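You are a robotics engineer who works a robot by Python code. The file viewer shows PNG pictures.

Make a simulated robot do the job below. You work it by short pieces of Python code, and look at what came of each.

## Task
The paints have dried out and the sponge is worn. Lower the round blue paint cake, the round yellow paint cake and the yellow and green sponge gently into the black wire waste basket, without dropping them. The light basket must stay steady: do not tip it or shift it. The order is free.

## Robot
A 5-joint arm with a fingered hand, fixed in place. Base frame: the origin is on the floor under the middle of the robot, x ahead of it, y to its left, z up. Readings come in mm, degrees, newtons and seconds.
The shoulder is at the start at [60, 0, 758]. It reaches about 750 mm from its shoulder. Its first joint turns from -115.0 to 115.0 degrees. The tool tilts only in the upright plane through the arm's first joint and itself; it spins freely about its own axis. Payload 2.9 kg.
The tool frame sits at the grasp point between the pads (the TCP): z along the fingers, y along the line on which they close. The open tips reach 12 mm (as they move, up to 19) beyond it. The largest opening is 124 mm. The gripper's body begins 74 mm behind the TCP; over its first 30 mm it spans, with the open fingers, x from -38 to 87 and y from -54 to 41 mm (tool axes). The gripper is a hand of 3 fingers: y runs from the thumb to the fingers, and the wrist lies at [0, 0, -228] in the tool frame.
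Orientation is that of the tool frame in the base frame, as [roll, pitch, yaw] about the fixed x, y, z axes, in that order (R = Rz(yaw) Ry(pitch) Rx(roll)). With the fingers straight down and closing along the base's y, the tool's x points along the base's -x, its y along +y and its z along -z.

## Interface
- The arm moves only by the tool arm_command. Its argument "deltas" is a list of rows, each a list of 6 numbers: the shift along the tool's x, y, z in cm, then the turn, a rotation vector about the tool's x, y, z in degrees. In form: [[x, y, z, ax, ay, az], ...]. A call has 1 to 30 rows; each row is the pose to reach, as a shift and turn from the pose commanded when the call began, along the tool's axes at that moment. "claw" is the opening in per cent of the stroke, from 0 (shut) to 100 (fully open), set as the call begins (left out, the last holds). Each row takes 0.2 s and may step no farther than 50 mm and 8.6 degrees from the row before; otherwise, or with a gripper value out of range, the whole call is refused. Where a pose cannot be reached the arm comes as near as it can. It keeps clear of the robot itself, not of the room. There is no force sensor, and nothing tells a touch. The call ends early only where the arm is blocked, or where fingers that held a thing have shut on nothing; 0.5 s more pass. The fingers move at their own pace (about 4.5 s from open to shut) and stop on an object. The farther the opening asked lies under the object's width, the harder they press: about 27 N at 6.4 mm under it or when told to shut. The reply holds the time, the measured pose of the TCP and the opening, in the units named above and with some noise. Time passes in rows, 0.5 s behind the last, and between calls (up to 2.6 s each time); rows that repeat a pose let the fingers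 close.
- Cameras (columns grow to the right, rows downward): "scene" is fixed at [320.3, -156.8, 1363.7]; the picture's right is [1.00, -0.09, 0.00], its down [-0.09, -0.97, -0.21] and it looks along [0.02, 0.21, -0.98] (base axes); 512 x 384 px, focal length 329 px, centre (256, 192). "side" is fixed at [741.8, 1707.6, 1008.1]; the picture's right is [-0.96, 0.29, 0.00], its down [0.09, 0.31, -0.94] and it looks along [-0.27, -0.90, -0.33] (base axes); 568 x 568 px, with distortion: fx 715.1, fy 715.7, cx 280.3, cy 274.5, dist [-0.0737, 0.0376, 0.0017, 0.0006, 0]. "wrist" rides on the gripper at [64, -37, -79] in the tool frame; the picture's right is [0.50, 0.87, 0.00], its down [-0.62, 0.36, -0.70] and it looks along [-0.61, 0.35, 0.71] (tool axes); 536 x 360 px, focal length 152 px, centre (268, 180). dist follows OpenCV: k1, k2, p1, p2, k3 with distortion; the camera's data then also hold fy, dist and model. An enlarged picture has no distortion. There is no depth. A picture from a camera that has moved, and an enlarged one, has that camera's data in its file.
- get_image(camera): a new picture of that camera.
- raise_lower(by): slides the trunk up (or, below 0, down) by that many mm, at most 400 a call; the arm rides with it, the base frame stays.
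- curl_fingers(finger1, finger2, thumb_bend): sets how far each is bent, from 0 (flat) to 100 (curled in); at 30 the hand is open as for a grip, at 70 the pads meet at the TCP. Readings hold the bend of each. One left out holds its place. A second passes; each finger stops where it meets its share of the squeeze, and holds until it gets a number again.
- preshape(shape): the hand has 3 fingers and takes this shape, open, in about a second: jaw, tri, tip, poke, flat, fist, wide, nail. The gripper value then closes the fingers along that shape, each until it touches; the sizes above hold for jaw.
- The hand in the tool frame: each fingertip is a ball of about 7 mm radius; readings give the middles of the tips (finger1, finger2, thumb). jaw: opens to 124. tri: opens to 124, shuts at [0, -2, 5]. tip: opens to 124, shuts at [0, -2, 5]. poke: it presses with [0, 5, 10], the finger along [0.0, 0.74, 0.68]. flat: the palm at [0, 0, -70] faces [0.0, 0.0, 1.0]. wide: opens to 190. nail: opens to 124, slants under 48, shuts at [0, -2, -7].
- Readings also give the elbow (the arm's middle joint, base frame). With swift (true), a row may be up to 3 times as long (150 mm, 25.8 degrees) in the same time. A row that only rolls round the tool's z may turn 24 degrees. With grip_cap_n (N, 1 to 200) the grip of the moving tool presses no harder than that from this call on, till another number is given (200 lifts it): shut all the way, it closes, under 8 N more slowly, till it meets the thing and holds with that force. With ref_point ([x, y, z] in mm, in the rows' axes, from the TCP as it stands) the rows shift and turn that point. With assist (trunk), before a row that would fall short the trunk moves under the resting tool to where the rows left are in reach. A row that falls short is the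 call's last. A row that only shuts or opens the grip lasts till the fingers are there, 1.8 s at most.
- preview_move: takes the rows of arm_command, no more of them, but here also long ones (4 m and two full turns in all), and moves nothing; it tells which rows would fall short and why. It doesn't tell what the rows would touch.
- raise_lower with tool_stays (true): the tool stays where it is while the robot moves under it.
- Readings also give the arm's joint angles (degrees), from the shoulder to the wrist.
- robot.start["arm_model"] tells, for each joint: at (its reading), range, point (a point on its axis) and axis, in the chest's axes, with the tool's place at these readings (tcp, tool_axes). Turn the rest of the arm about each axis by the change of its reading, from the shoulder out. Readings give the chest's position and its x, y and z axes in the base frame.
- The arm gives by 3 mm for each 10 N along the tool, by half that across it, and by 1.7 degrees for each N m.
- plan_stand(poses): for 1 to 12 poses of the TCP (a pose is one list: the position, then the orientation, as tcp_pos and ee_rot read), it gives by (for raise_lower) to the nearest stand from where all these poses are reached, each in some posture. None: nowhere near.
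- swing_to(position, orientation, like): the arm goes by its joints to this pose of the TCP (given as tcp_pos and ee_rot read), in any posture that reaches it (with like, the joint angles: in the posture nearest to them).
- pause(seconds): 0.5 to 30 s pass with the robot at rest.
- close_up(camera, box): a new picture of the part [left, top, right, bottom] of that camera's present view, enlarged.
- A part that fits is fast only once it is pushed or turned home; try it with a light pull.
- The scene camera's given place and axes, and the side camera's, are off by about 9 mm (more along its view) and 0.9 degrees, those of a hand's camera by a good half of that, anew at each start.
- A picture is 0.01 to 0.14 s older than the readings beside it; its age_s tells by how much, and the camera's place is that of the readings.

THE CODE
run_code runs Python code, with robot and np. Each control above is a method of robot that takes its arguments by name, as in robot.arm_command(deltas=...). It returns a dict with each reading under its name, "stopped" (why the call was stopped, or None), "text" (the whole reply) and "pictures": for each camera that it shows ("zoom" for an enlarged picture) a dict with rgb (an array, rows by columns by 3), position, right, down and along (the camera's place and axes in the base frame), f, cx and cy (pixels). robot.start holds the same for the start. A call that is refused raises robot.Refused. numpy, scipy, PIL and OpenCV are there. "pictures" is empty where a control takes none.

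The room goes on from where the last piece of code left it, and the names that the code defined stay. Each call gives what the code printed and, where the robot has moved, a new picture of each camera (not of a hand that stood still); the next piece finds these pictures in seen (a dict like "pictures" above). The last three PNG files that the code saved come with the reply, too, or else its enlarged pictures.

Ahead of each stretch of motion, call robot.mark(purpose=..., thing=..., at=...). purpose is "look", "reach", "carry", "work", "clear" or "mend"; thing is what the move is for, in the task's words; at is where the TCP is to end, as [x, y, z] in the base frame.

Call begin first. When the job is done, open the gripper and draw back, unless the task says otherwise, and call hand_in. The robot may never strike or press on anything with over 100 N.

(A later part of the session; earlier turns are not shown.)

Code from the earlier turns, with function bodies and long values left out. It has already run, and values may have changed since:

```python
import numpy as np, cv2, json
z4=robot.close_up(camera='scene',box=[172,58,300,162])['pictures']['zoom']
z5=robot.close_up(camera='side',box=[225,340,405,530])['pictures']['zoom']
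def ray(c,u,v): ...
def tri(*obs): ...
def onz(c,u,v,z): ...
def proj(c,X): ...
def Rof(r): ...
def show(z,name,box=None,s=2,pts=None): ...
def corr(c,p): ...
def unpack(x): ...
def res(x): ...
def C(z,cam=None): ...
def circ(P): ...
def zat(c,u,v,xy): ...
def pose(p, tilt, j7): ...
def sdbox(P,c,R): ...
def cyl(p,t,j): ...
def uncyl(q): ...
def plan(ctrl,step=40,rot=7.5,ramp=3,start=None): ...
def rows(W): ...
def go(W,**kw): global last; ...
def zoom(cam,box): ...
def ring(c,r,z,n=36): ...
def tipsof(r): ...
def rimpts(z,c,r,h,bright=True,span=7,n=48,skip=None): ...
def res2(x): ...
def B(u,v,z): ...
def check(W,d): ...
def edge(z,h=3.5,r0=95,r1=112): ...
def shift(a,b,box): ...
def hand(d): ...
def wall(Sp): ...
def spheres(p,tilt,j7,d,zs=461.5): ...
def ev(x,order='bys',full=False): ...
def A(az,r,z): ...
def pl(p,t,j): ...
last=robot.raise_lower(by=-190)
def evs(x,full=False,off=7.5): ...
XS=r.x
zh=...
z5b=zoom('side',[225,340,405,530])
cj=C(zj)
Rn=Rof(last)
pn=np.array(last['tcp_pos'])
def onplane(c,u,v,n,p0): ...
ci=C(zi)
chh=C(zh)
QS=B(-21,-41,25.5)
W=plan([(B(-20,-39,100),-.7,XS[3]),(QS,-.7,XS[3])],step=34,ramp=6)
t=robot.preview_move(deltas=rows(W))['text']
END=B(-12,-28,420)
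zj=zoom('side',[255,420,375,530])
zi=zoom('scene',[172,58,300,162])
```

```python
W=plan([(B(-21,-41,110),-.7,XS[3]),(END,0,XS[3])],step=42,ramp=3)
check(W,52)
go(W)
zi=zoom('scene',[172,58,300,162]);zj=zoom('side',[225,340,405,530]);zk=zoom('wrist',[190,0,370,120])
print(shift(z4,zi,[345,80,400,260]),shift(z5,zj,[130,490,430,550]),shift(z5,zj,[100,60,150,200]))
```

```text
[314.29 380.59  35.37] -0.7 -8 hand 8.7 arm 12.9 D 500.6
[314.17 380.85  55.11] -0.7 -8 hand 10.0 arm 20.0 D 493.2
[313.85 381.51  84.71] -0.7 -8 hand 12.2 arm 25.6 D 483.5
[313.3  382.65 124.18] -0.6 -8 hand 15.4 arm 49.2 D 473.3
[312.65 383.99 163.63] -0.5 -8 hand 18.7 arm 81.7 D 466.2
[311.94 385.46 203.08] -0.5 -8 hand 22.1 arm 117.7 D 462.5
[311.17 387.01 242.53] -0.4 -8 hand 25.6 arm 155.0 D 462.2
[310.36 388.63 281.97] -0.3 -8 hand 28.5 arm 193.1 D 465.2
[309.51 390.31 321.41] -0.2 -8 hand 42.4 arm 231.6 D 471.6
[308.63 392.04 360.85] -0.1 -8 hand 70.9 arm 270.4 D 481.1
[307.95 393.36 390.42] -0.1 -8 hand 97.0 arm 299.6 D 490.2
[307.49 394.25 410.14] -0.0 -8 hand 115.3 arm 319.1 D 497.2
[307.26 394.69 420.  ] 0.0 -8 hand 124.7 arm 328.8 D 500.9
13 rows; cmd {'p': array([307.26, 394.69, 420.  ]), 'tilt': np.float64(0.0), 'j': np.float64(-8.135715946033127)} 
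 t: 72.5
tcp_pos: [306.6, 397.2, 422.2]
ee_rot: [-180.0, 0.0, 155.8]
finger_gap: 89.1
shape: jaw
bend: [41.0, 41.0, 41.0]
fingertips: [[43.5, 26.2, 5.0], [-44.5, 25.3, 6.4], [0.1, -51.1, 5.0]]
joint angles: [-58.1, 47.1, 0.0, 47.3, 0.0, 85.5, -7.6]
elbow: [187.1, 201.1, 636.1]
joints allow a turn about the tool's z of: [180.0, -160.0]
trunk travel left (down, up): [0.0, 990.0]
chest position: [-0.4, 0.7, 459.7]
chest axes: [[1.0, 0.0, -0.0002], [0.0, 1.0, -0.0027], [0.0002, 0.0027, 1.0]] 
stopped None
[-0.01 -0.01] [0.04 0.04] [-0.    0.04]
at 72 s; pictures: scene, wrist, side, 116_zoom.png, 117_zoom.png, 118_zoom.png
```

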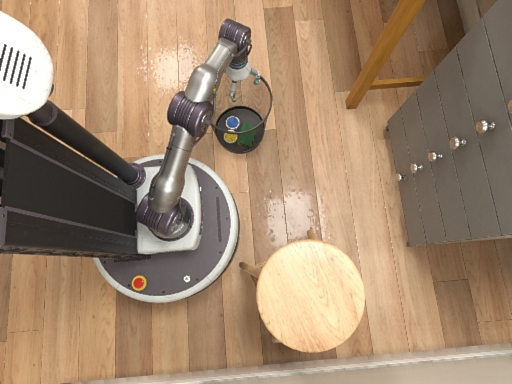

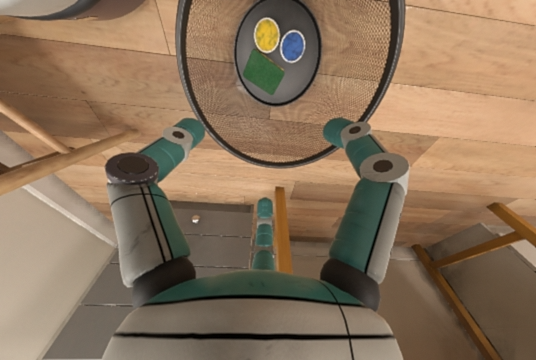

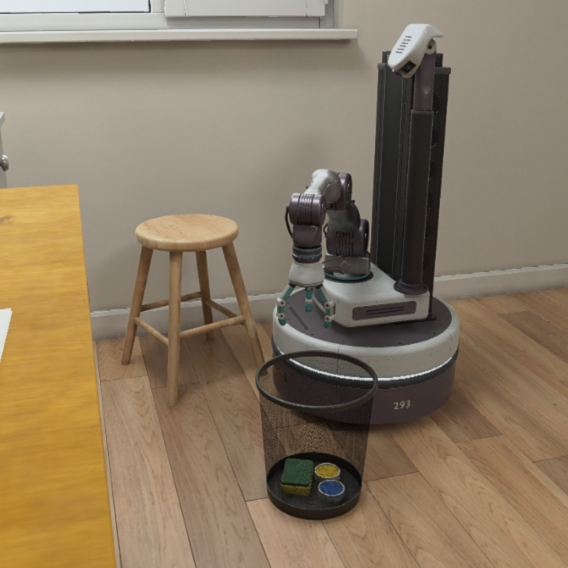

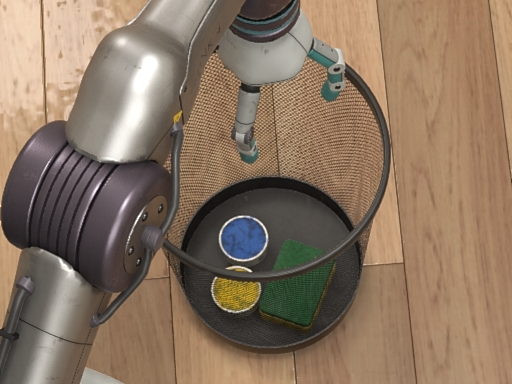

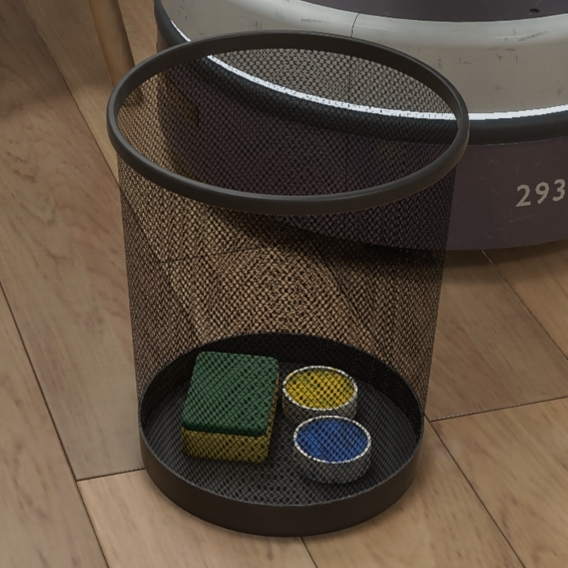

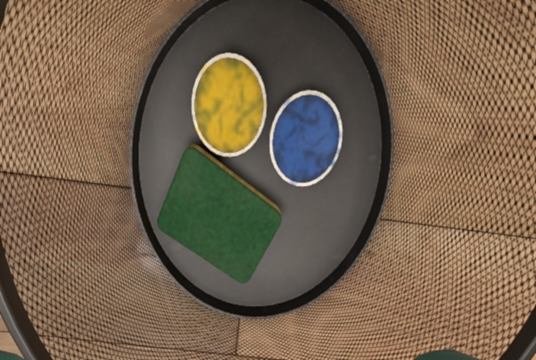

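Request:
hand_in()

```text
Handed in.
```

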